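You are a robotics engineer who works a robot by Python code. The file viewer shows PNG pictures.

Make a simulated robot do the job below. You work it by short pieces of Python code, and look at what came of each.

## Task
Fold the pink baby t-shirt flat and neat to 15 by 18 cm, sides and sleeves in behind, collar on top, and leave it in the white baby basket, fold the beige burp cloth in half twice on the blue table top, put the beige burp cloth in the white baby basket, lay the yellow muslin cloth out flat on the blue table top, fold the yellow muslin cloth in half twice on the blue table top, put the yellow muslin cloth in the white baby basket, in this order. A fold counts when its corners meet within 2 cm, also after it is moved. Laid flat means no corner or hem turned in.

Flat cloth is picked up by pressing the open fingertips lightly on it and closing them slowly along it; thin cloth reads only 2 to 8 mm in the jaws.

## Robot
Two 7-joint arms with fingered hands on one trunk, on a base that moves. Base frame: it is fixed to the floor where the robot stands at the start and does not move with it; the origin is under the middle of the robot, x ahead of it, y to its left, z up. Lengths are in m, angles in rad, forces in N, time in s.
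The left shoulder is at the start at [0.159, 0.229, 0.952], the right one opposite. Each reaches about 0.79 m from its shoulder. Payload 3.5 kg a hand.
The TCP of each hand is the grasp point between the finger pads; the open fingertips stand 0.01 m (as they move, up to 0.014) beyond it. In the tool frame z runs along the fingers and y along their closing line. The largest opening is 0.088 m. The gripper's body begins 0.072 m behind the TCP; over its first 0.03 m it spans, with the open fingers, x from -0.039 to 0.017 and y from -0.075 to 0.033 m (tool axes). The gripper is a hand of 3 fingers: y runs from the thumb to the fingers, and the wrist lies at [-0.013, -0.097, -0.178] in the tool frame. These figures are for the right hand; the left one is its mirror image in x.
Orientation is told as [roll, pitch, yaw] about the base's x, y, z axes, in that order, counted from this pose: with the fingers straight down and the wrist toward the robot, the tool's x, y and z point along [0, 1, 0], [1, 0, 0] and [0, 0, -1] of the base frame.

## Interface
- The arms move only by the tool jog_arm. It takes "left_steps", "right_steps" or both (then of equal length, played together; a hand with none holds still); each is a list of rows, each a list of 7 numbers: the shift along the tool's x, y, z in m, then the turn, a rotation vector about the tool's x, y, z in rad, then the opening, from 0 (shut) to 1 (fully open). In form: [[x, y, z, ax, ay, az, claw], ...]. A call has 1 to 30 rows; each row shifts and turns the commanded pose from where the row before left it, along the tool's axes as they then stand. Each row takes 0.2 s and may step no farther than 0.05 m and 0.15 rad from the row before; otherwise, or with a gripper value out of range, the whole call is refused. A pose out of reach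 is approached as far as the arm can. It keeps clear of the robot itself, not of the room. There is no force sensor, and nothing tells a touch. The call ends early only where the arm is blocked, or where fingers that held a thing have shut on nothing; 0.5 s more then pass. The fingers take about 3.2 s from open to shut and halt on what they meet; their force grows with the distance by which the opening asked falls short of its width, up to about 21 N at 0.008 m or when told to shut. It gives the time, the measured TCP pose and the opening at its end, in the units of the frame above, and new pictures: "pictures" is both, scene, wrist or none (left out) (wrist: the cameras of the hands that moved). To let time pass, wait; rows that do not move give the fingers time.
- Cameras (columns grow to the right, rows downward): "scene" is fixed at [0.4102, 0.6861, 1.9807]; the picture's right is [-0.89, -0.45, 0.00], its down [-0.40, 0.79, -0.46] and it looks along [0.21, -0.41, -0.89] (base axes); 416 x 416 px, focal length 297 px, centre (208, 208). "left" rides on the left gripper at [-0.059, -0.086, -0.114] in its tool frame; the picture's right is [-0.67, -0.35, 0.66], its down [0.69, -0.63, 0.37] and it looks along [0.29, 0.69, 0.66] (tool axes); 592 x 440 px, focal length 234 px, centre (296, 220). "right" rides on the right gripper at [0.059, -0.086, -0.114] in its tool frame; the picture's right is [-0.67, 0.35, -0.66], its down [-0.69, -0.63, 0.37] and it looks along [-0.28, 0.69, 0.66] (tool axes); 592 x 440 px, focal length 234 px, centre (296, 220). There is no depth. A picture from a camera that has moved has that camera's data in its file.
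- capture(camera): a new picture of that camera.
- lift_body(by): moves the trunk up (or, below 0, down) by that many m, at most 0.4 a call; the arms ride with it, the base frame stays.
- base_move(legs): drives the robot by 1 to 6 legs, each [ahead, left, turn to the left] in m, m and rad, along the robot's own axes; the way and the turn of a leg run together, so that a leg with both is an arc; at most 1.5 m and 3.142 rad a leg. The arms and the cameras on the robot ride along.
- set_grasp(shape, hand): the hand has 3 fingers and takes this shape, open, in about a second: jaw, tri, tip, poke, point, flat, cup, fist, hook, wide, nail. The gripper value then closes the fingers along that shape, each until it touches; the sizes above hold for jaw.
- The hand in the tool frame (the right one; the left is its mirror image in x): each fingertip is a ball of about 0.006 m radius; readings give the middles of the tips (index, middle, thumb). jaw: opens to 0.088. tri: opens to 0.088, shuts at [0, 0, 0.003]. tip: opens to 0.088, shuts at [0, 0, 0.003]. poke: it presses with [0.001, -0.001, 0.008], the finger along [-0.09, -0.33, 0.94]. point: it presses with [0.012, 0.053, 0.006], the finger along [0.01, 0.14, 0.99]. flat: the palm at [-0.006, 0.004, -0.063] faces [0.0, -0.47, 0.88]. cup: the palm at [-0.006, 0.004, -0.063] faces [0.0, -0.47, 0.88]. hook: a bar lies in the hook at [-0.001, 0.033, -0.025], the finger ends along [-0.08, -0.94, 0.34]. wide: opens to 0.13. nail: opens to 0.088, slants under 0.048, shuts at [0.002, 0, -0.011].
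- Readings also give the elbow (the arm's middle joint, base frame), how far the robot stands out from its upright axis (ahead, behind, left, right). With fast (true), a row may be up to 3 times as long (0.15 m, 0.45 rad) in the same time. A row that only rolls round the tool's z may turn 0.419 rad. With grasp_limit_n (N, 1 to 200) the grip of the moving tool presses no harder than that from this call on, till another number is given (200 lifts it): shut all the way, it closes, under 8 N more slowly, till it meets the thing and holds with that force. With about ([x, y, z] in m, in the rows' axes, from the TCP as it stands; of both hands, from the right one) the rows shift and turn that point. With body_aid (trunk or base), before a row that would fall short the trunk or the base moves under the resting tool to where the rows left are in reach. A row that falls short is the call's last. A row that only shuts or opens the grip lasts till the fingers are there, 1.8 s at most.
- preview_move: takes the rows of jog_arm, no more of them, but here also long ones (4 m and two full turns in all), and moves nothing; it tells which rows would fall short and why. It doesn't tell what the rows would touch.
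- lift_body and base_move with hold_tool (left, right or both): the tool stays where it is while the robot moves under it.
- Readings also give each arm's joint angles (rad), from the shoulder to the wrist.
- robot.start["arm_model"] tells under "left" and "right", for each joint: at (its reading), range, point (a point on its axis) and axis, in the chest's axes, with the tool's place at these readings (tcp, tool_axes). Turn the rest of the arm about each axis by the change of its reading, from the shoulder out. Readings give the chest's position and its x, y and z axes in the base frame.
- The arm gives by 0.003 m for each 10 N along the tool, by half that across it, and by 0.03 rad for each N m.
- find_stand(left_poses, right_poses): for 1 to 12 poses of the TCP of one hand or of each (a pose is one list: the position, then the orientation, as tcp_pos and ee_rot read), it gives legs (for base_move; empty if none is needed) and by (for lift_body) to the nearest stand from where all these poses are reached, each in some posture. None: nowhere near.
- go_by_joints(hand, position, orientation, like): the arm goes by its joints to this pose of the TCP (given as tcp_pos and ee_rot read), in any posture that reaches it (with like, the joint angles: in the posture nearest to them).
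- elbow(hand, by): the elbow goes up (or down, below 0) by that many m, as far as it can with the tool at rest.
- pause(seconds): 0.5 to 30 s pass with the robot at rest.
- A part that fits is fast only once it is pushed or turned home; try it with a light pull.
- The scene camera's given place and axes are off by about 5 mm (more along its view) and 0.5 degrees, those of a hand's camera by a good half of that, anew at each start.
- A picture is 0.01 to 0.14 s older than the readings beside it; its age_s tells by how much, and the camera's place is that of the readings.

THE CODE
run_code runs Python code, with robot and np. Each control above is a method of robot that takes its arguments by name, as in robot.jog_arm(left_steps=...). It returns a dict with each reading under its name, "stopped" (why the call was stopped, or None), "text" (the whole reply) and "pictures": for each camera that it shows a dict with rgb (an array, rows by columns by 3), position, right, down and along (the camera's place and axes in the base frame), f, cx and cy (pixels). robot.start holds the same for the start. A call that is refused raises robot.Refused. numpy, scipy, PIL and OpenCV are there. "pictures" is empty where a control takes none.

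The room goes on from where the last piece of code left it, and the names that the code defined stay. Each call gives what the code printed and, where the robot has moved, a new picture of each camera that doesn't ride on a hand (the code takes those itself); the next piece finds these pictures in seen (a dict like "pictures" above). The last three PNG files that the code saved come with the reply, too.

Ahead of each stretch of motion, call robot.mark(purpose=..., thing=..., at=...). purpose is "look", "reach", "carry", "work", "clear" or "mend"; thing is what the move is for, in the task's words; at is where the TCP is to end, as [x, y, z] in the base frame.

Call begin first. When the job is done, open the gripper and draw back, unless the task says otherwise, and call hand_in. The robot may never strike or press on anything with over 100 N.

Request:
begin()

```text
The code runs in /workdir/runs/start0.
clock: 0.0
left_tcp_pos: [0.4619, 0.1787, 1.0958]
left_ee_rot: [-0.002, 0.002, 0.002]
left_grip_width: 0.0878
left_shape: jaw
left_fingertips: [[-0.0049, 0.0496, 0.0024], [0.0094, 0.0489, 0.0029], [0.0009, -0.0503, 0.0016]]
left_joint angles: [2.721, 1.401, -1.19, 1.922, 2.704, -2.346, 2.028]
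left_elbow: [0.303, 0.43, 1.126]
right_tcp_pos: [0.4083, -0.1588, 1.1202]
right_ee_rot: [0.002, 0.0, -0.002]
right_grip_width: 0.0876
right_shape: jaw
right_fingertips: [[0.0044, 0.0492, 0.0021], [-0.0091, 0.0496, 0.003], [-0.0003, -0.0503, 0.0018]]
right_joint angles: [2.882, 1.356, -1.203, 1.93, -2.149, 2.48, -2.84]
right_elbow: [0.288, -0.417, 1.151]
trunk travel left (down, up): [-0.043, 0.412]
robot x, y, heading: [0.0002, -0.002, -0.001]
stands out: [0.53, 0.25, 0.5, 0.48]
chest position: [0.1038, 0.0001, 0.9378]
chest axes: [[0.9014, 0.0, -0.4329], [0.0, 1.0, -0.0001], [0.4329, 0.0001, 0.9014]]
at 0 s; pictures: scene
```

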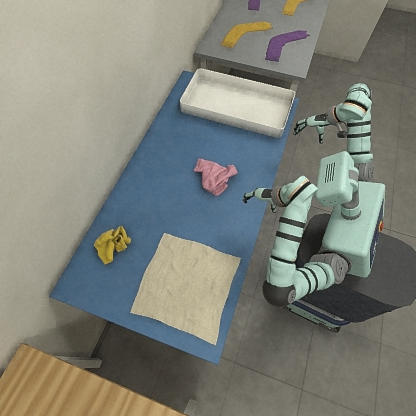

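```python
from PIL import Image
import json
print(robot.start.keys())
print(robot.start['arm_model'])
def save(p,name,s=2):
    im=Image.fromarray(p['rgb']); im=im.resize((im.width*s,im.height*s),Image.LANCZOS); im.save(name)
P={}
for c in ['scene','left','right']:
    r=robot.capture(camera=c); p=r['pictures'][c]; P[c]=p
    print(c,{k:v for k,v in p.items() if k!='rgb'})
    save(p,c+'.png',3 if c=='scene' else 2)
```

```text
dict_keys(['stopped', 'text', 'clock', 'left_tcp_pos', 'left_ee_rot', 'left_grip_width', 'left_shape', 'left_fingertips', 'left_joint angles', 'left_elbow', 'right_tcp_pos', 'right_ee_rot', 'right_grip_width', 'right_shape', 'right_fingertips', 'right_joint angles', 'right_elbow', 'trunk travel left (down, up)', 'robot x, y, heading', 'stands out', 'chest position', 'chest axes', 'pictures', 'arm_model'])
{'left': {'at': [2.72097, 1.40132, -1.18997, 1.92161, 2.70404, -2.34537, 2.0286], 'range': [[-1.15192, 2.96706], [-0.40143, 2.56563], [-2.56563, 2.56563], [0.03491, 2.51327], [-2.86234, 2.86234], [-2.86234, 2.86234], [-3.00197, 3.00197]], 'point': [[0.0354, 0.1729, -0.0002], [0.0434, 0.2291, 0.0363], [0.0598, 0.295, 0.0958], [0.098, 0.4295, 0.2561], [0.0968, 0.3622, 0.3245], [0.0838, 0.1913, 0.4161], [0.1327, 0.1913, 0.391]], 'axis': [[0.0014, -0.9553, -0.2956], [-0.9146, -0.1207, 0.3859], [-0.1817, -0.7299, -0.6589], [0.9833, -0.138, -0.1183], [0.0667, 0.8795, -0.4712], [-0.8, 0.381, -0.4636], [-0.8897, 0.0002, 0.4565]], 'slides': [False, False, False, False, False, False, False], 'tcp': [0.2485, 0.1785, 0.2983], 'tool_axes': [[-0.0009, 1.0, -0.0021], [0.9, 0.0017, 0.4358], [0.4358, -0.0015, -0.9]]}, 'right': {'at': [2.88154, 1.3556, -1.20271, 1.93068, -2.14798, 2.47959, -2.84017], 'range': [[-1.15192, 2.96706], [-0.40143, 2.56563], [-2.56563,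 2.56563], [0.03491, 2.51327], [-2.86234, 2.86234], [-2.86234, 2.86234], [-3.00197, 3.00197]], 'point': [[0.0354, -0.1731, -0.0002], [0.0404, -0.2289, 0.0372], [0.0516, -0.2913, 0.1016], [0.0735, -0.4167, 0.2721], [0.0592, -0.3463, 0.3356], [0.0249, -0.1719, 0.4144], [0.0738, -0.1719, 0.3893]], 'axis': [[-0.0013, -0.9554, 0.2954], [0.9675, -0.0759, -0.2412], [0.1234, -0.6907, 0.7125], [-0.9821, -0.188, -0.0121], [-0.1766, 0.8968, 0.4056], [0.3282, 0.828, -0.4547], [0.8901, 0.001, -0.4559]], 'slides': [False, False, False, False, False, False, False], 'tcp': [0.1896, -0.159, 0.2967], 'tool_axes': [[0.0002, 1.0, 0.0025], [0.8997, -0.0013, 0.4365], [0.4365, 0.0022, -0.8997]]}}
scene {'position': array([0.4102, 0.6861, 1.9807]), 'right': array([-0.8916, -0.4529,  0.    ]), 'down': array([-0.4018,  0.791 , -0.4613]), 'along': array([ 0.2089, -0.4113, -0.8872]), 'f': 297.3, 'cx': 208.0, 'cy': 208.0, 'age_s': 0.035}
left {'position': array([0.3767, 0.1192, 1.2104]), 'right': array([-0.3472, -0.6721, -0.6541]), 'down': array([-0.632 ,  0.683 , -0.3662]), 'along': array([ 0.6928,  0.2862, -0.6619]), 'f': 233.6, 'cx': 296.0, 'cy': 220.0, 'age_s': 0.032}
right {'position': array([ 0.323 , -0.0998,  1.2351]), 'right': array([ 0.349 , -0.6712,  0.654 ]), 'down': array([-0.6296, -0.6849, -0.3668]), 'along': array([ 0.6941, -0.2838, -0.6616]), 'f': 233.6, 'cx': 296.0, 'cy': 220.0, 'age_s': 0.043}
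at 0 s; pictures: scene.png, left.png, right.png
```

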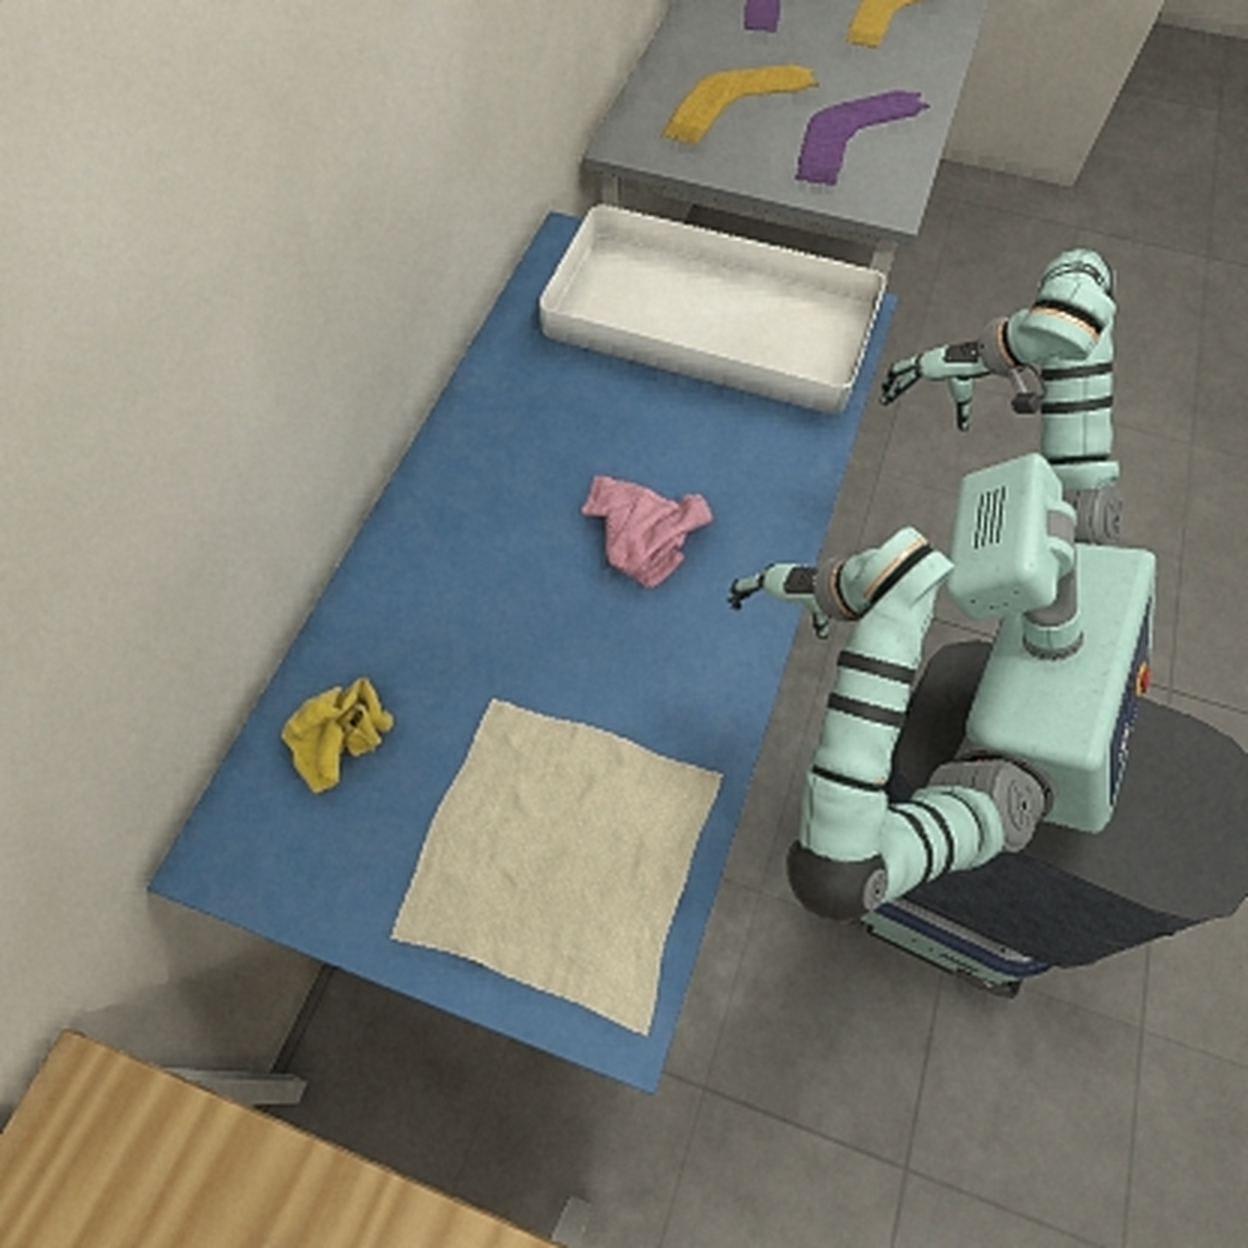

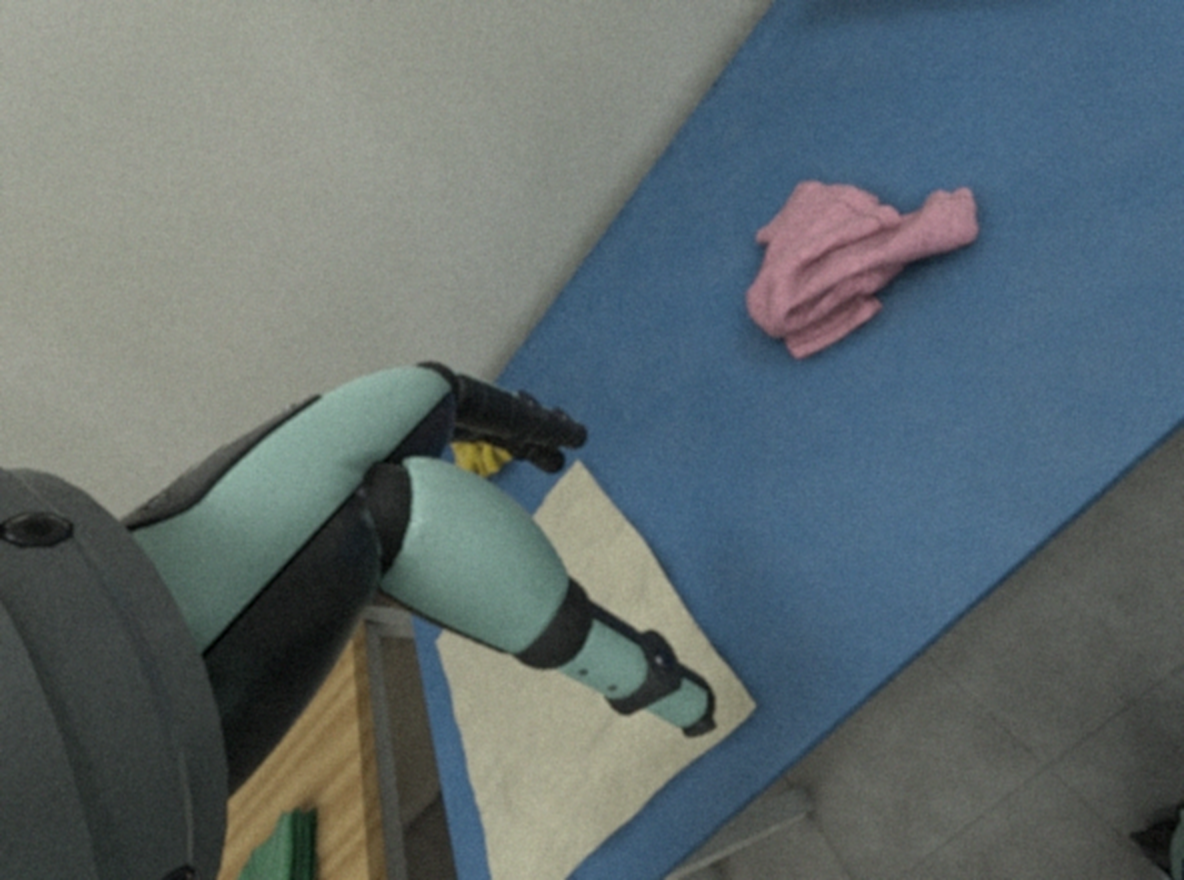

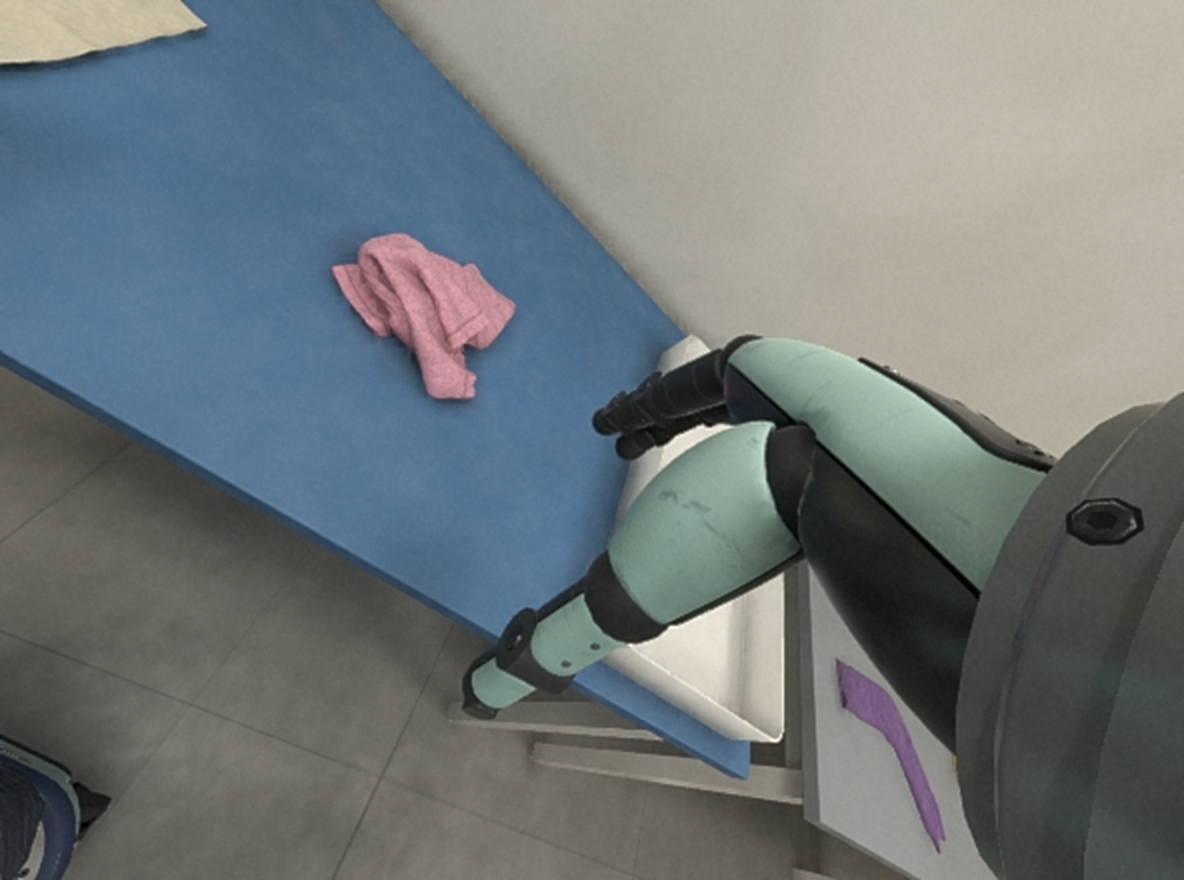

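```python
import cv2
from scipy.spatial.transform import Rotation as Rot
def ray(p,u,v):
    d=p['along']+p['right']*(u-p['cx'])/p['f']+p['down']*(v-p['cy'])/p['f']; return d/np.linalg.norm(d)
def tri(obs):
    A=np.zeros((3,3));b=np.zeros(3)
    for p,u,v in obs:
        d=ray(p,u,v);M=np.eye(3)-np.outer(d,d);A+=M;b+=M@p['position']
    x=np.linalg.solve(A,b)
    return x,[round(float(np.linalg.norm(np.cross(x-p['position'],ray(p,u,v)))),4) for p,u,v in obs]
def hit(p,u,v,z):
    d=ray(p,u,v);return p['position']+d*(z-p['position'][2])/d[2]
def proj(p,X):
    d=np.asarray(X)-p['position'];z=d@p['along']
    return np.stack([p['cx']+p['f']*(d@p['right'])/z,p['cy']+p['f']*(d@p['down'])/z],-1)
np.set_printoptions(precision=4,suppress=True,linewidth=150)
S,L,R=P['scene'],P['left'],P['right']
print(tri([(S,495/3,700/3),(L,580/2,461/2),(R,206/2,28/2)]))
print(tri([(L,580/2,461/2),(R,206/2,28/2)]))
print(tri([(S,722/3,775/3),(L,756/2,707/2)]))
print(tri([(S,393/3,938/3),(L,438/2,640/2)]))
print('shirt',tri([(L,797/2,357/2),(R,333/2,268/2)]))
print('table corner',tri([(S,897/3,297/3),(R,748/2,768/2)]))
print('basket corner',tri([(S,884/3,274/3),(R,782/2,738/2)]))
```

```text
(array([0.7971, 0.3302, 0.7995]), [0.0009, 0.0032, 0.0026])
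(array([0.7839, 0.3207, 0.8121]), [0.0013, 0.0013])
(array([0.4594, 0.285 , 0.7948]), [0.0036, 0.0036])
(array([0.7462, 0.6689, 0.7961]), [0.0007, 0.0007])
shirt (array([0.6688, 0.061 , 0.8151]), [0.0001, 0.0001])
table corner (array([ 0.544 , -0.6845,  0.8151]), [0.005, 0.005])
basket corner (array([ 0.5763, -0.6688,  0.8676]), [0.0065, 0.0065])
at 0 s; pictures: none, as the robot has not moved
```

```python
ZT=0.797
def ortho(p,z=None,xr=(0.35,1.15),yr=(-0.8,0.8),res=0.00125,grid=0.1):
    z=ZT if z is None else z
    xs=np.arange(xr[1],xr[0],-res);ys=np.arange(yr[1],yr[0],-res)
    X,Y=np.meshgrid(xs,ys,indexing='ij')
    Pp=np.stack([X,Y,np.full_like(X,z)],-1)
    uv=proj(p,Pp).astype(np.float32)
    front=((Pp-p['position'])@p['along'])>0.01
    im=cv2.remap(p['rgb'],uv[...,0]-0.5,uv[...,1]-0.5,cv2.INTER_CUBIC)
    im[~front]=0
    im=np.ascontiguousarray(im)
    if grid:
        ov=im.copy()
        for x in np.arange(np.ceil(xr[0]/grid)*grid,xr[1],grid):
            r=int(round((xr[1]-x)/res));cv2.line(ov,(0,r),(im.shape[1],r),(255,255,255),1);cv2.putText(im,'%.2f'%x,(2,r-2),0,0.45,(255,255,0),1);cv2.putText(ov,'%.2f'%x,(2,r-2),0,0.45,(255,255,0),1)
        for y in np.arange(np.ceil(yr[0]/grid)*grid,yr[1],grid):
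            c=int(round((yr[1]-y)/res));cv2.line(ov,(c,0),(c,im.shape[0]),(255,255,255),1);cv2.putText(im,'%.2f'%y,(c+2,12),0,0.45,(255,255,0),1);cv2.putText(ov,'%.2f'%y,(c+2,12),0,0.45,(255,255,0),1)
        im=cv2.addWeighted(im,0.75,ov,0.25,0)
    return im
def sv(im,name): Image.fromarray(im).save(name)
sv(ortho(S),'o1.png')
a=[ortho(p,z=0.81,xr=(0.5,0.95),yr=(-0.25,0.2),res=0.00075,grid=0.05) for p in (S,L,R)]
sv(np.hstack(a),'o2.png')
def crop(p,u0,v0,u1,v1,s): return np.array(Image.fromarray(p['rgb'][v0:v1,u0:u1]).resize(((u1-u0)*s,(v1-v0)*s),Image.BICUBIC))
sv(np.hstack([crop(L,365,75,505,190,6),crop(R,145,100,285,215,6)]),'o3.png')
```

```text
at 0 s; pictures: o1.png, o2.png, o3.png
```

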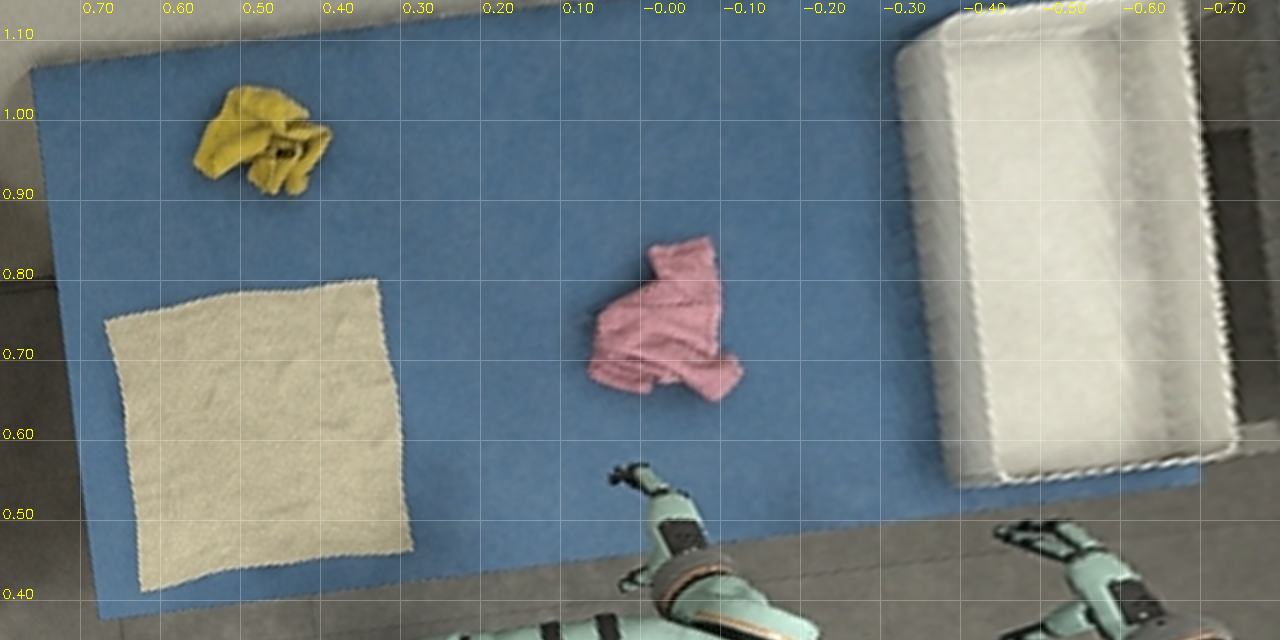

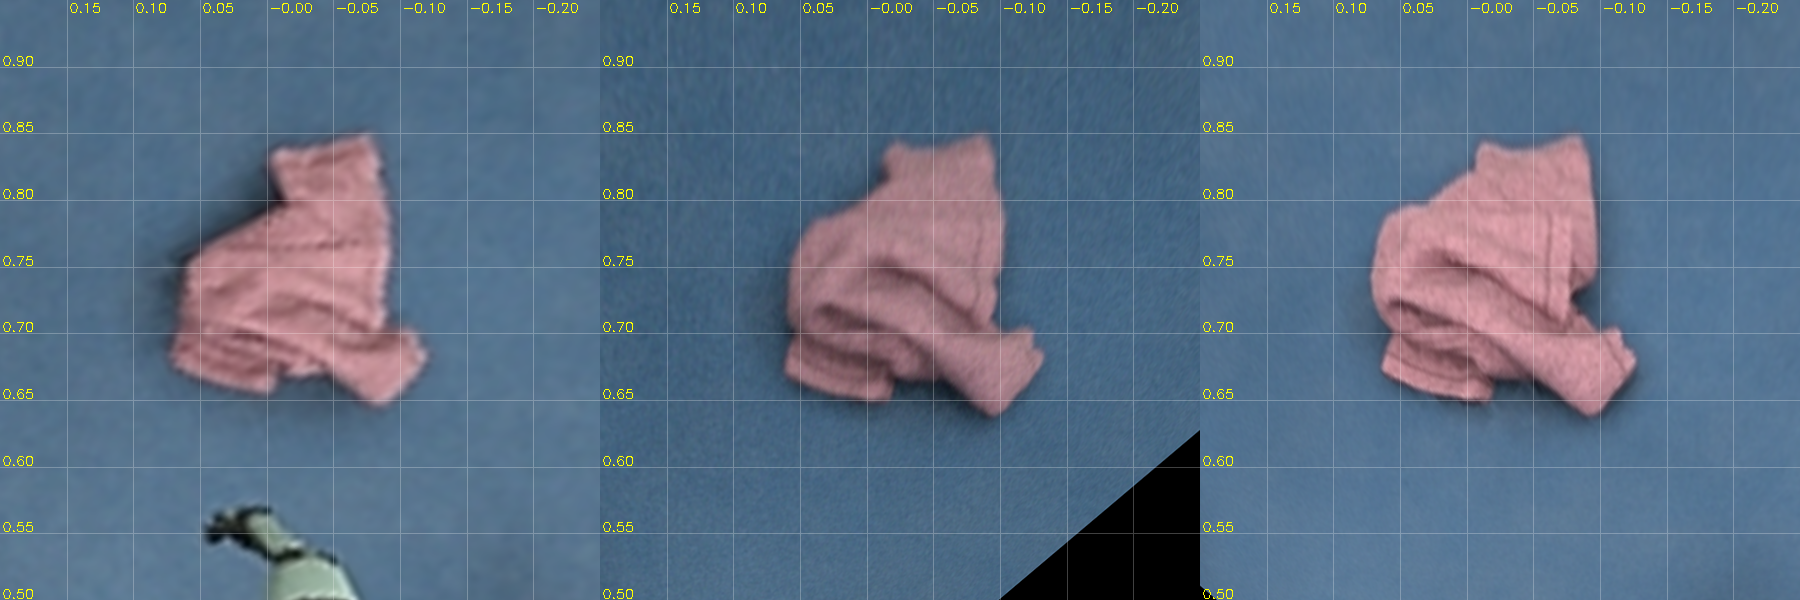

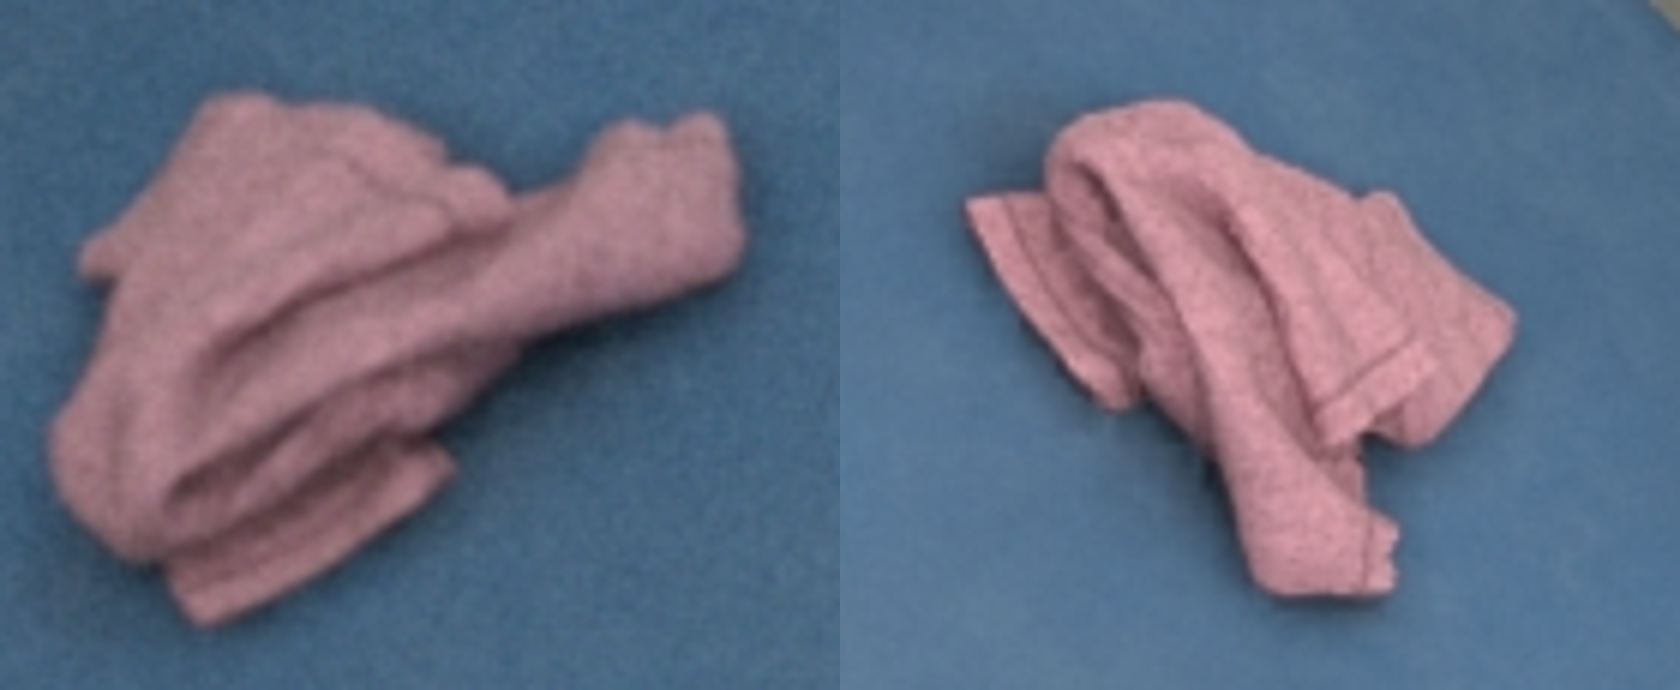

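```python
for z in (0.05,0.15,0.25): print(z,hit(R,110/2,805/2,z),hit(L,1135/2,840/2,z), hit(R,75/2,780/2,z))
print(tri([(R,110/2,805/2),(L,1135/2,840/2)]))
for n,(u,v) in dict(nl=(655,1092),nr=(897,297),fl=(149,887),fr=(551,212)).items(): print(n,hit(S,u/3,v/3,ZT))
for z in (0.86,0.88,0.90):
  print(z,[hit(S,u/3,v/3,z)[:2] for (u,v) in [(541,303),(848,388),(885,273),(598,204)]])
print([hit(S,u/3,v/3,ZT)[:2] for (u,v) in [(543,333),(840,413)]])
print([hit(S,u/3,v/3,ZT+.002)[:2] for (u,v) in [(495,700),(722,775),(646,1034),(393,938)]])
print(robot.start['text'])
```

```text
0.05 [ 0.2077 -0.1921  0.05  ] [0.2083 0.1792 0.05  ] [ 0.2152 -0.1281  0.05  ]
0.15 [ 0.2175 -0.1843  0.15  ] [0.2228 0.1741 0.15  ] [ 0.2243 -0.1257  0.15  ]
0.25 [ 0.2272 -0.1765  0.25  ] [0.2374 0.1689 0.25  ] [ 0.2334 -0.1233  0.25  ]
(array([0.5136, 0.027 , 2.573 ]), [0.0641, 0.0641])
nl [0.3757 0.6735 0.797 ]
nr [ 0.5475 -0.6985  0.797 ]
fl [1.0641 0.7592 0.797 ]
fr [ 1.2311 -0.6126  0.797 ]
0.86 [array([ 1.0885, -0.33  ]), array([ 0.5439, -0.3895]), array([ 0.5787, -0.672 ]), array([ 1.1196, -0.6029])]
0.88 [array([ 1.0764, -0.3118]), array([ 0.5415, -0.3703]), array([ 0.5757, -0.6477]), array([ 1.107 , -0.5799])]
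0.9 [array([ 1.0643, -0.2937]), array([ 0.5391, -0.3511]), array([ 0.5727, -0.6235]), array([ 1.0943, -0.5569])]
[array([ 1.0866, -0.3234]), array([ 0.5441, -0.3912])]
[array([0.7974, 0.331 ]), array([0.4627, 0.2856]), array([0.4126, 0.6228]), array([0.7461, 0.6686])]
clock: 0.0
left_tcp_pos: [0.4619, 0.1787, 1.0958]
left_ee_rot: [-0.002, 0.002, 0.002]
left_grip_width: 0.0878
left_shape: jaw
left_fingertips: [[-0.0049, 0.0496, 0.0024], [0.0094, 0.0489, 0.0029], [0.0009, -0.0503, 0.0016]]
left_joint angles: [2.721, 1.401, -1.19, 1.922, 2.704, -2.346, 2.028]
left_elbow: [0.303, 0.43, 1.126]
right_tcp_pos: [0.4083, -0.1588, 1.1202]
right_ee_rot: [0.002, 0.0, -0.002]
right_grip_width: 0.0876
right_shape: jaw
right_fingertips: [[0.0044, 0.0492, 0.0021], [-0.0091, 0.0496, 0.003], [-0.0003, -0.0503, 0.0018]]
right_joint angles: [2.882, 1.356, -1.203, 1.93, -2.149, 2.48, -2.84]
right_elbow: [0.288, -0.417, 1.151]
trunk travel left (down, up): [-0.043, 0.412]
robot x, y, heading: [0.0002, -0.002, -0.001]
stands out: [0.53, 0.25, 0.5, 0.48]
chest position: [0.1038, 0.0001, 0.9378]
chest axes: [[0.9014, 0.0, -0.4329], [0.0, 1.0, -0.0001], [0.4329, 0.0001, 0.9014]]
at 0 s; pictures: none, as the robot has not moved
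```

```python
from scipy.spatial.transform import Slerp
from scipy.optimize import least_squares
TH=np.radians(7.05)
RW=Rot.from_euler('z',TH).as_matrix()   # work->base
def w2b(p): return RW@np.asarray(p,float)
def b2w(p): return RW.T@np.asarray(p,float)
R0=np.array([[0,1,0],[1,0,0],[0,0,-1.]]).T
def rpy2R(e): return Rot.from_euler('xyz',e).as_matrix()@R0
def R2rpy(Rm): return Rot.from_matrix(Rm@R0.T).as_euler('xyz')
def ori(yaw=0,pitch=0,roll=0): return rpy2R(np.radians([roll,pitch,yaw]))   # in work frame, degrees
def wp(p):
    q=dict(p)
    for k in ('position','right','down','along'): q[k]=b2w(p[k])
    return q
def cap(c): return wp(robot.capture(camera=c)['pictures'][c])
ST=dict(robot.start)
AM=robot.start['arm_model']
def fk(h,q,full=False):
    m=AM[h];Rr=np.eye(3);t=np.zeros(3);pts=[]
    for i in range(7):
        a=np.array(m['axis'][i]);a/=np.linalg.norm(a);p=np.array(m['point'][i])
        pts.append(Rr@p+t)
        Ri=Rot.from_rotvec(a*(q[i]-m['at'][i])).as_matrix()
        t=t+Rr@(p-Ri@p);Rr=Rr@Ri
    out=(Rr@np.array(m['tcp'])+t,Rr@np.array(m['tool_axes']).T)
    return out+(np.array(pts),) if full else out
def chest(st=None):
    st=st or ST
    return b2w(st['chest position']),RW.T@np.array(st['chest axes']).T
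def ik(h,p,Rm,q0,ch=None,margin=0.05):
    cp,cR=ch or chest()
    pl=cR.T@(np.array(p)-cp);Rl=cR.T@Rm
    rg=np.array(AM[h]['range']);q0=np.clip(q0,rg[:,0]+margin+1e-4,rg[:,1]-margin-1e-4)
    def f(q):
        a,B=fk(h,q);return np.r_[(a-pl)*10,Rot.from_matrix(Rl.T@B).as_rotvec()*2,(q-q0)*0.01]
    s=least_squares(f,q0,bounds=(rg[:,0]+margin,rg[:,1]-margin),max_nfev=60)
    return s.x,np.linalg.norm(s.fun[:3])/10,np.linalg.norm(s.fun[3:6])/2
for h in ('left','right'):
    a,B,pts=fk(h,ST[h+'_joint angles'],True);cp,cR=chest();print(w2b(cR@a+cp),[w2b(cR@x+cp) for x in pts])
cp,cR=chest()
ch=(np.array([0.1038+0.13,0,0.9378]),np.array(ST['chest axes']).T)
for h,sg in (('left',1),('right',-1)):
  for yaw in (45,0,-45,-90,-135):
    row=[]
    for x in (0.5,0.6,0.7,0.8,0.9,1.0):
      for y in (0.15,-0.05):
        q,e,er=ik(h,[x,sg*y,0.81],ori(sg*yaw),np.array(ST[h+'_joint angles']),ch)
        row.append('%4.0f'%(e*1000+er*100))
    print(h,yaw,row)
```

```text
[0.4569 0.1786 1.099 ] [array([0.1356, 0.173 , 0.9223]), array([0.1586, 0.2292, 0.9517]), array([0.1992, 0.2951, 0.9983]), array([0.3031, 0.4296, 1.1262]), array([0.3316, 0.3622, 1.1884]), array([0.3594, 0.1913, 1.2765]), array([0.3926, 0.1913, 1.2327])]
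[ 0.4033 -0.1591  1.1235] [array([ 0.1356, -0.173 ,  0.9223]), array([ 0.1563, -0.2288,  0.9539]), array([ 0.1943, -0.2912,  1.0071]), array([ 0.2877, -0.4167,  1.1513]), array([ 0.3024, -0.3463,  1.2148]), array([ 0.3056, -0.172 ,  1.3008]), array([ 0.3389, -0.172 ,  1.257 ])]
left 45 ['  46', '  36', '   2', '   0', '   0', '   0', '   0', '   0', '   0', '  31', '  44', '  99']
left 0 ['  82', '   0', '  13', '   0', '   0', '   0', '   0', '   0', '   0', '   0', '  20', '  64']
left -45 ['  63', '   0', '   0', '   0', '   0', '   0', '   0', '   0', '   0', '   0', '  46', '  73']
left -90 ['  10', '   0', '   0', '   0', '   0', '   0', '   0', '   0', '  23', '  43', '  98', ' 118']
left -135 ['   0', '   0', '   5', '   0', '  11', '   0', '   9', '  28', '  74', '  98', ' 148', ' 170']
right 45 ['  41', '   0', '   0', '   0', '   0', '   0', '   0', '   0', '   0', '  31', '  44', '  99']
right 0 ['  81', '   0', '  15', '   0', '   0', '   0', '   0', '   0', '   0', '   0', '  23', '  64']
right -45 ['  68', '   0', '   0', '   0', '   1', '   0', '  24', '   1', '  51', '  38', '  87', '  90']
right -90 [' 106', '   0', '  74', '  29', '  86', '  57', '   0', '  84', '  23', ' 114', '  98', ' 118']
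right -135 ['  51', '   0', ' 157', '   0', '   0', '   0', '   0', '  28', '  74', '  98', ' 148', ' 170']
at 0 s; pictures: none, as the robot has not moved
```

```python
def upd(r,show=True):
    global ST
    ST=dict(r)
    if show:
        print('t=%.1f'%r['clock'],'stopped:',r['stopped'])
        for h in ('left','right'):
            Rm=RW.T@rpy2R(r[h+'_ee_rot'])
            print(' ',h,b2w(r[h+'_tcp_pos']),np.degrees(R2rpy(Rm)).round(1),'w',r[h+'_grip_width'],'q',r[h+'_joint angles'])
    return r
def mark(purpose,thing,at): robot.mark(purpose=purpose,thing=thing,at=[float(x) for x in w2b(at)])
mark('reach','pink baby t-shirt',[0.56,0.08,1.096])
r=upd(robot.base_move(legs=[[0.1055,-0.0937,TH]]))
print(r['text'])
def views(xr,yr,z=None,res=0.00075,cams=('scene','left','right'),name='o.png',grid=0.05,raw=True):
    global C
    C={c:cap(c) for c in ('scene','left','right')}
    sv(np.hstack([ortho(C[c],z=z,xr=xr,yr=yr,res=res,grid=grid) for c in cams]),name)
    if raw: sv(cv2.resize(np.hstack([C['left']['rgb'],C['right']['rgb']]),None,fx=1.6,fy=1.6,interpolation=cv2.INTER_CUBIC),'raw.png')
views((0.55,0.95),(-0.3,0.1),z=0.81,res=0.00065)
```

```text
t=1.9 stopped: None
  left [0.561  0.0778 1.0962] [-0.1  0.1  0.1] w 0.0878 q [2.723, 1.4, -1.19, 1.922, 2.705, -2.346, 2.03]
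  right [ 0.5074 -0.2589  1.1209] [ 0.1  0.  -0.1] w 0.0878 q [2.883, 1.354, -1.204, 1.929, -2.149, 2.48, -2.841]
clock: 1.9
left_tcp_pos: [0.5472, 0.1461, 1.0962]
left_ee_rot: [-0.002, 0.002, 0.124]
left_grip_width: 0.0878
left_shape: jaw
left_fingertips: [[-0.0049, 0.0496, 0.0024], [0.0094, 0.0489, 0.0029], [0.0009, -0.0503, 0.0016]]
left_joint angles: [2.723, 1.4, -1.19, 1.922, 2.705, -2.346, 2.03]
left_elbow: [0.359, 0.376, 1.127]
right_tcp_pos: [0.5353, -0.1947, 1.1209]
right_ee_rot: [0.002, 0.0, 0.122]
right_grip_width: 0.0878
right_shape: jaw
right_fingertips: [[0.0044, 0.0492, 0.0021], [-0.0091, 0.0496, 0.003], [-0.0003, -0.0503, 0.0018]]
right_joint angles: [2.883, 1.354, -1.204, 1.929, -2.149, 2.48, -2.841]
right_elbow: [0.448, -0.465, 1.152]
trunk travel left (down, up): [-0.043, 0.412]
robot x, y, heading: [0.1067, -0.0905, 0.123]
stands out: [0.52, 0.26, 0.5, 0.48]
chest position: [0.214, -0.0747, 0.9379]
chest axes: [[0.8948, 0.1105, -0.4326], [-0.1227, 0.9924, -0.0002], [0.4293, 0.0533, 0.9016]]
at 2 s; pictures: scene, o.png, raw.png
```

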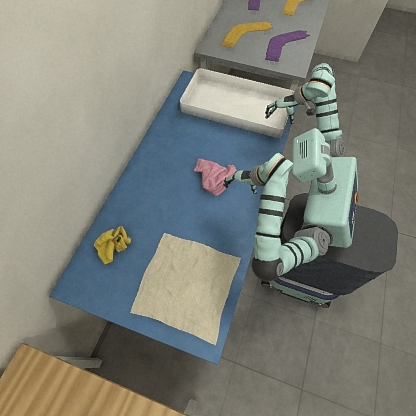

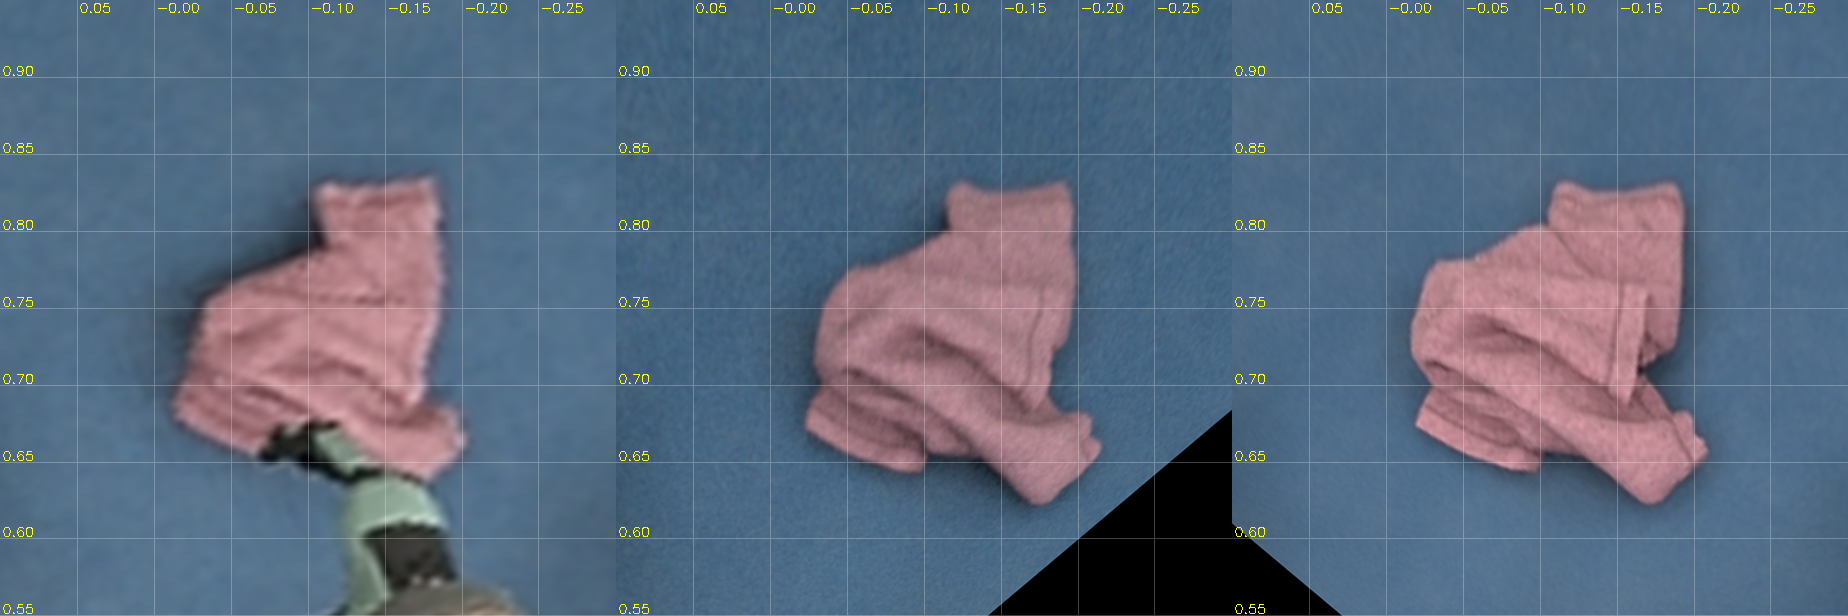

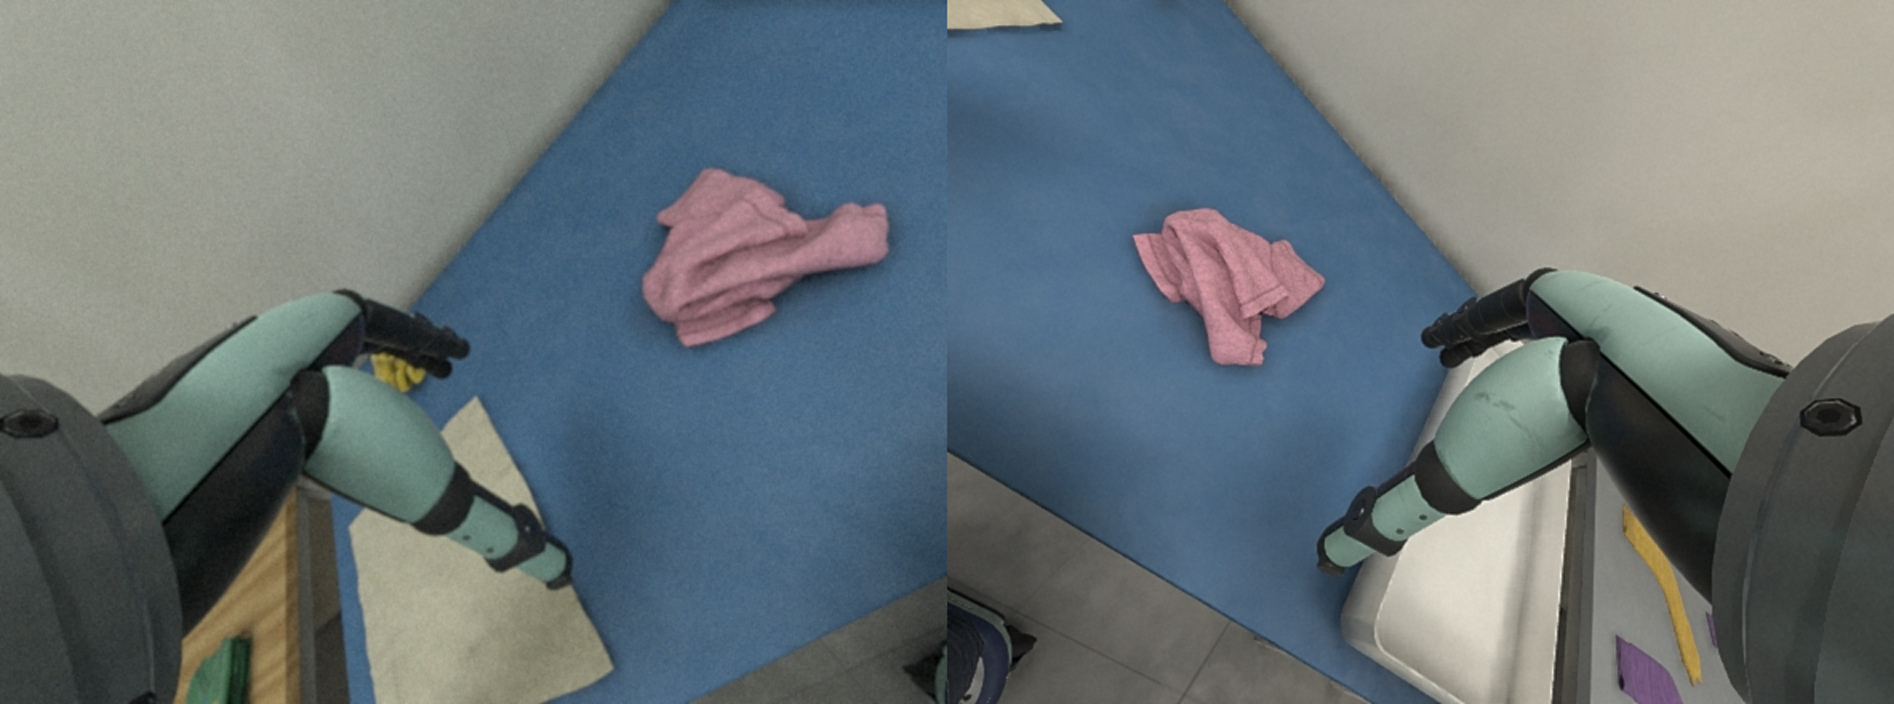

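```python
from scipy.interpolate import PchipInterpolator
H=('left','right')
def meas(h,st=None):
    st=st or ST
    e=np.degrees(R2rpy(RW.T@rpy2R(st[h+'_ee_rot'])))
    return np.r_[b2w(st[h+'_tcp_pos']),e[2],e[1],e[0]]
CMD={h:np.r_[meas(h),1.0] for h in H}
def sync(hs=H):
    for h in hs:
        m=meas(h); m[3]+=360*np.round((CMD[h][3]-m[3])/360); CMD[h][:6]=m
def V(x,y,z,yaw=0,pitch=0,roll=0,g=0): return np.array([x,y,z,yaw,pitch,roll,g],float)
def traj(start,wps,ns,lin=False):
    t=np.r_[0,np.cumsum(ns)];Y=np.array([start]+list(wps));tt=np.arange(1,t[-1]+1)
    if lin: return np.stack([np.interp(tt,t,Y[:,k]) for k in range(7)],1)
    t2=np.r_[-1,t,t[-1]+1];Y2=np.vstack([Y[0],Y,Y[-1]])
    return PchipInterpolator(t2,Y2)(tt)
def torows(start,T):
    rows=[];p=start[:3];Rm=ori(*start[3:6])
    for s in T:
        R2=ori(*s[3:6]);rows.append([float(x) for x in np.r_[Rm.T@(s[:3]-p),Rot.from_matrix(Rm.T@R2).as_rotvec(),np.clip(s[6],0,1)]]);p=s[:3];Rm=R2
    return rows
def chk(rows):
    a=np.array(rows);return np.linalg.norm(a[:,:3],axis=1).max().round(3),np.linalg.norm(a[:,3:6],axis=1).max().round(3)
def mk(ns,left=None,right=None,lin=False,start=None):
    start=start or CMD
    return {h:traj(start[h],w,ns,lin) for h,w in (('left',left),('right',right)) if w is not None}
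def cat(*Ts): return {h:np.vstack([T[h] for T in Ts]) for h in Ts[0]}
def last(T): return {h:(T[h][-1] if h in T else CMD[h]) for h in H}
def prev(T,skip=1):
    kw={}
    for h in T:
        n=len(T[h]);k=max(skip,int(np.ceil(n/30)));idx=list(range(n-1,-1,-k))[::-1]
        kw[h+'_steps']=torows(CMD[h],T[h][idx]);print(h,'n',n,'max step',chk(torows(CMD[h],T[h])))
    r=robot.preview_move(**kw);print(r['text'][:900]);return r
def run(T,**kw):
    n=len(next(iter(T.values())))
    for h in T:
        c=chk(torows(CMD[h],T[h])); f=3 if kw.get('fast') else 1
        assert c[0]<=0.0495*f and c[1]<=0.1495*f,(h,c)
    for i in range(0,n,30):
        a={h+'_steps':torows(CMD[h],T[h][i:i+30]) for h in T}
        r=robot.jog_arm(**a,**kw)
        for h in T: CMD[h]=T[h][i:i+30][-1].copy()
        upd(r,show=(i+30>=n or r['stopped'] is not None))
        if r['stopped']:
            print(r['text'][:600]);sync(list(T));return r
    for h in T: print('   err',h,((meas(h)-CMD[h][:6])*[1000,1000,1000,1,1,1]).round(1))
    return r
def cap(c,n=6):
    ps=[robot.capture(camera=c)['pictures'][c] for _ in range(n)]
    p=wp(ps[-1]);p['rgb']=np.clip(np.mean([q['rgb'].astype(float) for q in ps],0)+0.5,0,255).astype(np.uint8);return p
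T=mk([13],left=[V(0.645,-0.06,0.92,-20,0,0,0.5)],right=[V(0.79,-0.19,0.92,70,0,0,0.5)])
prev(T)
T2=cat(T,mk([5],left=[V(0.655,-0.08,0.80,-20,0,0,0.5)],right=[V(0.80,-0.18,0.80,80,0,0,0.5)],start=last(T)))
T3=cat(T2,mk([6,8],left=[V(0.66,-0.05,1.0,-30,0,0,0.5),V(0.7,0.06,1.15,-45,0,0,0.5)],right=[V(0.78,-0.2,1.0,60,0,0,0.5),V(0.7,-0.26,1.15,10,0,0,0.5)],start=last(T2)))
prev(T3)
```

```text
left n 13 max step (np.float64(0.028), np.float64(0.04))
right n 13 max step (np.float64(0.041), np.float64(0.141))
right hand would fall short: row 7, 8, 9, 10, 11, 12 (row 7: joint 7 at its end (1 is at the shoulder); short by 0.037 m and 0.122 rad; another posture of the arm reaches the last pose; with body_aid the robot looks for a place from which the rows are in reach)
left fingertips at the last pose, as now bent (base frame): [[0.694, 0.004, 0.919], [0.698, 0.017, 0.918], [0.598, 0.031, 0.92]]
right fingertips at the last pose, as now bent (base frame): [[0.813, -0.043, 0.919], [0.827, -0.045, 0.918], [0.795, -0.141, 0.92]]
left n 32 max step (np.float64(0.045), np.float64(0.043))
right n 32 max step (np.float64(0.045), np.float64(0.147))
right hand would fall short: row 4, 5, 6, 7, 8, 9, 10, 11, 12, 13, 14, 15, 16 (row 4: joint 7 at its end (1 is at the shoulder); short by 0.077 m and 0.262 rad; another posture of the arm reaches the last pose; with body_aid the robot looks for a place from which the rows are in reach)
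left fingertips at the last pose, as now bent (base frame): [[0.722, 0.111, 1.149], [0.732, 0.122, 1.148], [0.647, 0.176, 1.15]]
right fingertips at the last pose, as now bent (base frame): [[0.771, -0.153, 1.149], [0.776, -0.166, 1.148], [0.678, -0.187, 1.15]]
at 2 s; pictures: scene
```

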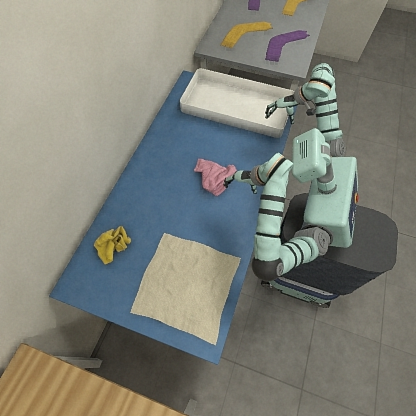

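```python
def fkJ(h,q):
    m=AM[h];Rr=np.eye(3);t=np.zeros(3);pts=[];ax=[]
    for i in range(7):
        a=AXS[h][i];p=PTS[h][i]
        pts.append(Rr@p+t);ax.append(Rr@a)
        th=q[i]-m['at'][i];K=KS[h][i];Ri=np.eye(3)+np.sin(th)*K+(1-np.cos(th))*K@K
        t=t+Rr@(p-Ri@p);Rr=Rr@Ri
    pos=Rr@np.array(m['tcp'])+t;ax=np.array(ax);pts=np.array(pts)
    return pos,Rr@TAX[h],np.vstack([np.cross(ax,pos-pts).T,ax.T]),pts
AXS={h:np.array(AM[h]['axis'])/np.linalg.norm(AM[h]['axis'],axis=1)[:,None] for h in H}
PTS={h:np.array(AM[h]['point']) for h in H}
KS={h:[np.array([[0,-a[2],a[1]],[a[2],0,-a[0]],[-a[1],a[0],0]]) for a in AXS[h]] for h in H}
TAX={h:Rot.from_matrix(np.array(AM[h]['tool_axes']).T).as_matrix() for h in H}
RG={h:np.array(AM[h]['range']) for h in H}
def ik2(h,s,q0,ch=None,it=60,mg=0.04):
    cp,cR=ch or chest();pl=cR.T@(s[:3]-cp);Rl=cR.T@ori(*s[3:6]);q=np.array(q0,float);lo=RG[h][:,0]+mg;hi=RG[h][:,1]-mg
    for k in range(it):
        p,Rm,J,pts=fkJ(h,q);e=np.r_[pl-p,0.25*cv2.Rodrigues(Rl@Rm.T)[0].ravel()]
        if np.linalg.norm(e)<3e-4:break
        J=J.copy();J[3:]*=0.25
        for _ in range(2):
            dq=J.T@np.linalg.solve(J@J.T+1e-4*np.eye(6),e)
            b=((q>=hi)&(dq>0))|((q<=lo)&(dq<0))
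            if not b.any():break
            J[:,b]=0
        dq*=min(1,0.3/max(1e-9,abs(dq).max()));q=np.clip(q+dq,lo,hi)
    return q,np.linalg.norm(e),cR@pts[3]+cp
rng=np.random.default_rng(0)
def sols(h,s,n=80,ch=None):
    out=[]
    for _ in range(n):
        q,e,el=ik2(h,s,rng.uniform(RG[h][:,0],RG[h][:,1]),ch)
        if e<1e-3: out.append(np.r_[q,el])
    return np.array(out)
for h,sg in (('left',1),('right',-1)):
  for yaw in (-20,0,45,90):
    o=sols(h,V(0.72,-0.1+sg*0.1,0.81,-sg*yaw),120)
    o=o[(o[:,9]>0.93)&(o[:,0]>0.5)]
    for s6 in (-1,1):
        oo=o[np.sign(o[:,5])==s6];oo=oo[np.argsort(oo[:,9])]
        print(h,'inyaw',yaw,'s6',s6,len(oo))
        for x in oo[np.unique(np.linspace(0,len(oo)-1,3).astype(int))] if len(oo) else []: print('    ',x.round(2))
```

```text
left inyaw -20 s6 -1 7
     [ 2.27  0.98 -1.64  1.87  1.76 -1.73  2.31  0.52  0.24  1.04]
     [ 2.37  0.97 -1.78  1.87  1.76 -1.62  2.29  0.52  0.23  1.07]
     [ 2.89  0.64 -2.53  1.85  1.88 -0.86  2.1   0.46  0.13  1.17]
left inyaw -20 s6 1 9
     [ 2.    0.96 -1.29  1.87 -2.74  2.03 -2.14  0.54  0.25  0.98]
     [ 2.32  0.98 -1.71  1.87 -2.4   1.68 -1.86  0.52  0.24  1.05]
     [ 2.89  0.64 -2.53  1.85 -1.71  0.86 -1.49  0.46  0.13  1.17]
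left inyaw 0 s6 -1 8
     [ 1.98  1.06 -1.29  1.93  1.61 -1.69  1.88  0.52  0.28  0.98]
     [ 2.27  1.09 -1.66  1.93  1.61 -1.42  1.87  0.51  0.27  1.05]
     [ 2.88  0.76 -2.53  1.91  1.66 -0.65  1.81  0.46  0.17  1.17]
left inyaw 0 s6 1 6
     [ 1.79  0.99 -1.03  1.92 -2.75  1.9  -2.48  0.53  0.28  0.94]
     [ 1.81  1.01 -1.06  1.92 -2.72  1.87 -2.45  0.53  0.28  0.94]
     [ 2.48  1.05 -1.94  1.93 -2.19  1.21 -1.95  0.5   0.25  1.09]
left inyaw 45 s6 -1 14
     [ 1.91  1.19 -1.25  1.83  1.81 -1.14  0.67  0.5   0.32  0.98]
     [ 2.79 -0.27  2.53  1.81 -0.83 -1.51 -1.29  0.44 -0.08  1.07]
     [ 2.79  0.94 -2.53  1.81  2.57 -0.31 -0.09  0.47  0.22  1.15]
left inyaw 45 s6 1 11
     [ 2.71 -0.36  2.38  1.81  1.45  1.65  0.96  0.44 -0.1   1.04]
     [ 2.77  0.96 -2.5   1.81 -0.82  0.33  2.96  0.47  0.23  1.14]
     [ 2.79  0.94 -2.53  1.81 -0.73  0.31  2.9   0.47  0.22  1.15]
left inyaw 90 s6 -1 29
     [ 1.79  1.03 -1.04  1.47  2.43 -1.49 -0.33  0.52  0.29  0.94]
     [ 2.65 -0.06  2.53  1.46 -0.91 -1.97 -1.57  0.49 -0.03  1.07]
     [ 2.65  0.86 -2.52  1.46 -2.74 -0.99 -1.3   0.5   0.2   1.12]
left inyaw 90 s6 1 25
     [ 1.82  1.04 -1.1   1.47 -1.53  1.46  1.94  0.52  0.29  0.95]
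     [ 2.31 -0.3   1.89  1.47  0.88  2.73 -0.15  0.49 -0.06  0.97]
     [ 2.64  0.87 -2.49  1.46 -0.16  0.99  1.34  0.5   0.21  1.12]
right inyaw -20 s6 -1 5
     [ 1.82  0.88 -1.04  1.86  1.77 -2.28  2.41  0.54 -0.45  0.93]
     [ 2.87  0.66 -2.49  1.85  1.87 -0.91  2.12  0.47 -0.34  1.17]
     [ 2.89  0.63 -2.53  1.85  1.89 -0.86  2.1   0.46 -0.33  1.17]
right inyaw -20 s6 1 10
     [ 1.95  0.94 -1.21  1.87 -2.82  2.11 -2.21  0.54 -0.45  0.97]
     [ 1.97  0.94 -1.24  1.87 -2.79  2.08 -2.18  0.54 -0.45  0.97]
     [ 2.8   0.75 -2.37  1.85 -1.87  1.05 -1.54  0.48 -0.36  1.16]
right inyaw 0 s6 -1 5
     [ 2.22  1.08 -1.6   1.93  1.61 -1.46  1.87  0.51 -0.47  1.04]
     [ 2.42  1.06 -1.87  1.93  1.61 -1.27  1.86  0.5  -0.46  1.08]
     [ 2.88  0.76 -2.53  1.91  1.66 -0.65  1.81  0.46 -0.37  1.17]
right inyaw 0 s6 1 7
     [ 1.86  1.02 -1.12  1.92 -2.67  1.82 -2.4   0.53 -0.48  0.96]
     [ 2.7   0.94 -2.24  1.92 -2.02  0.95 -1.8   0.48 -0.42  1.13]
     [ 2.88  0.76 -2.53  1.91 -1.82  0.65 -1.66  0.46 -0.37  1.17]
right inyaw 45 s6 -1 18
     [ 1.71  1.11 -0.96  1.82  1.78 -1.35  0.71  0.51 -0.51  0.93]
     [ 2.77 -0.3   2.48  1.81 -0.78 -1.56 -1.25  0.44 -0.11  1.06]
     [ 2.79  0.94 -2.53  1.81  2.57 -0.31 -0.09  0.47 -0.42  1.15]
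right inyaw 45 s6 1 5
     [ 2.72 -0.35  2.39  1.81  1.45  1.65  0.96  0.44 -0.1   1.04]
     [ 2.78  0.96 -2.5   1.81 -0.8   0.32  2.95  0.47 -0.43  1.14]
     [ 2.79  0.94 -2.53  1.81 -0.72  0.31  2.89  0.47 -0.42  1.15]
right inyaw 90 s6 -1 25
     [ 1.77  1.02 -1.01  1.47  2.41 -1.51 -0.32  0.52 -0.49  0.94]
     [ 2.26  1.08 -1.81  1.47  2.82 -1.11 -0.75  0.51 -0.47  1.04]
     [ 2.64  0.86 -2.51  1.46 -2.76 -0.99 -1.29  0.5  -0.4   1.12]
right inyaw 90 s6 1 24
     [ 1.76  1.01 -1.    1.47 -1.62  1.52  1.94  0.52 -0.49  0.93]
     [ 2.15  1.1  -1.63  1.47 -1.08  1.18  1.86  0.51 -0.48  1.02]
     [ 2.65  0.85 -2.53  1.46 -0.12  0.99  1.31  0.5  -0.4   1.12]
at 2 s; pictures: none, as the robot has not moved
```

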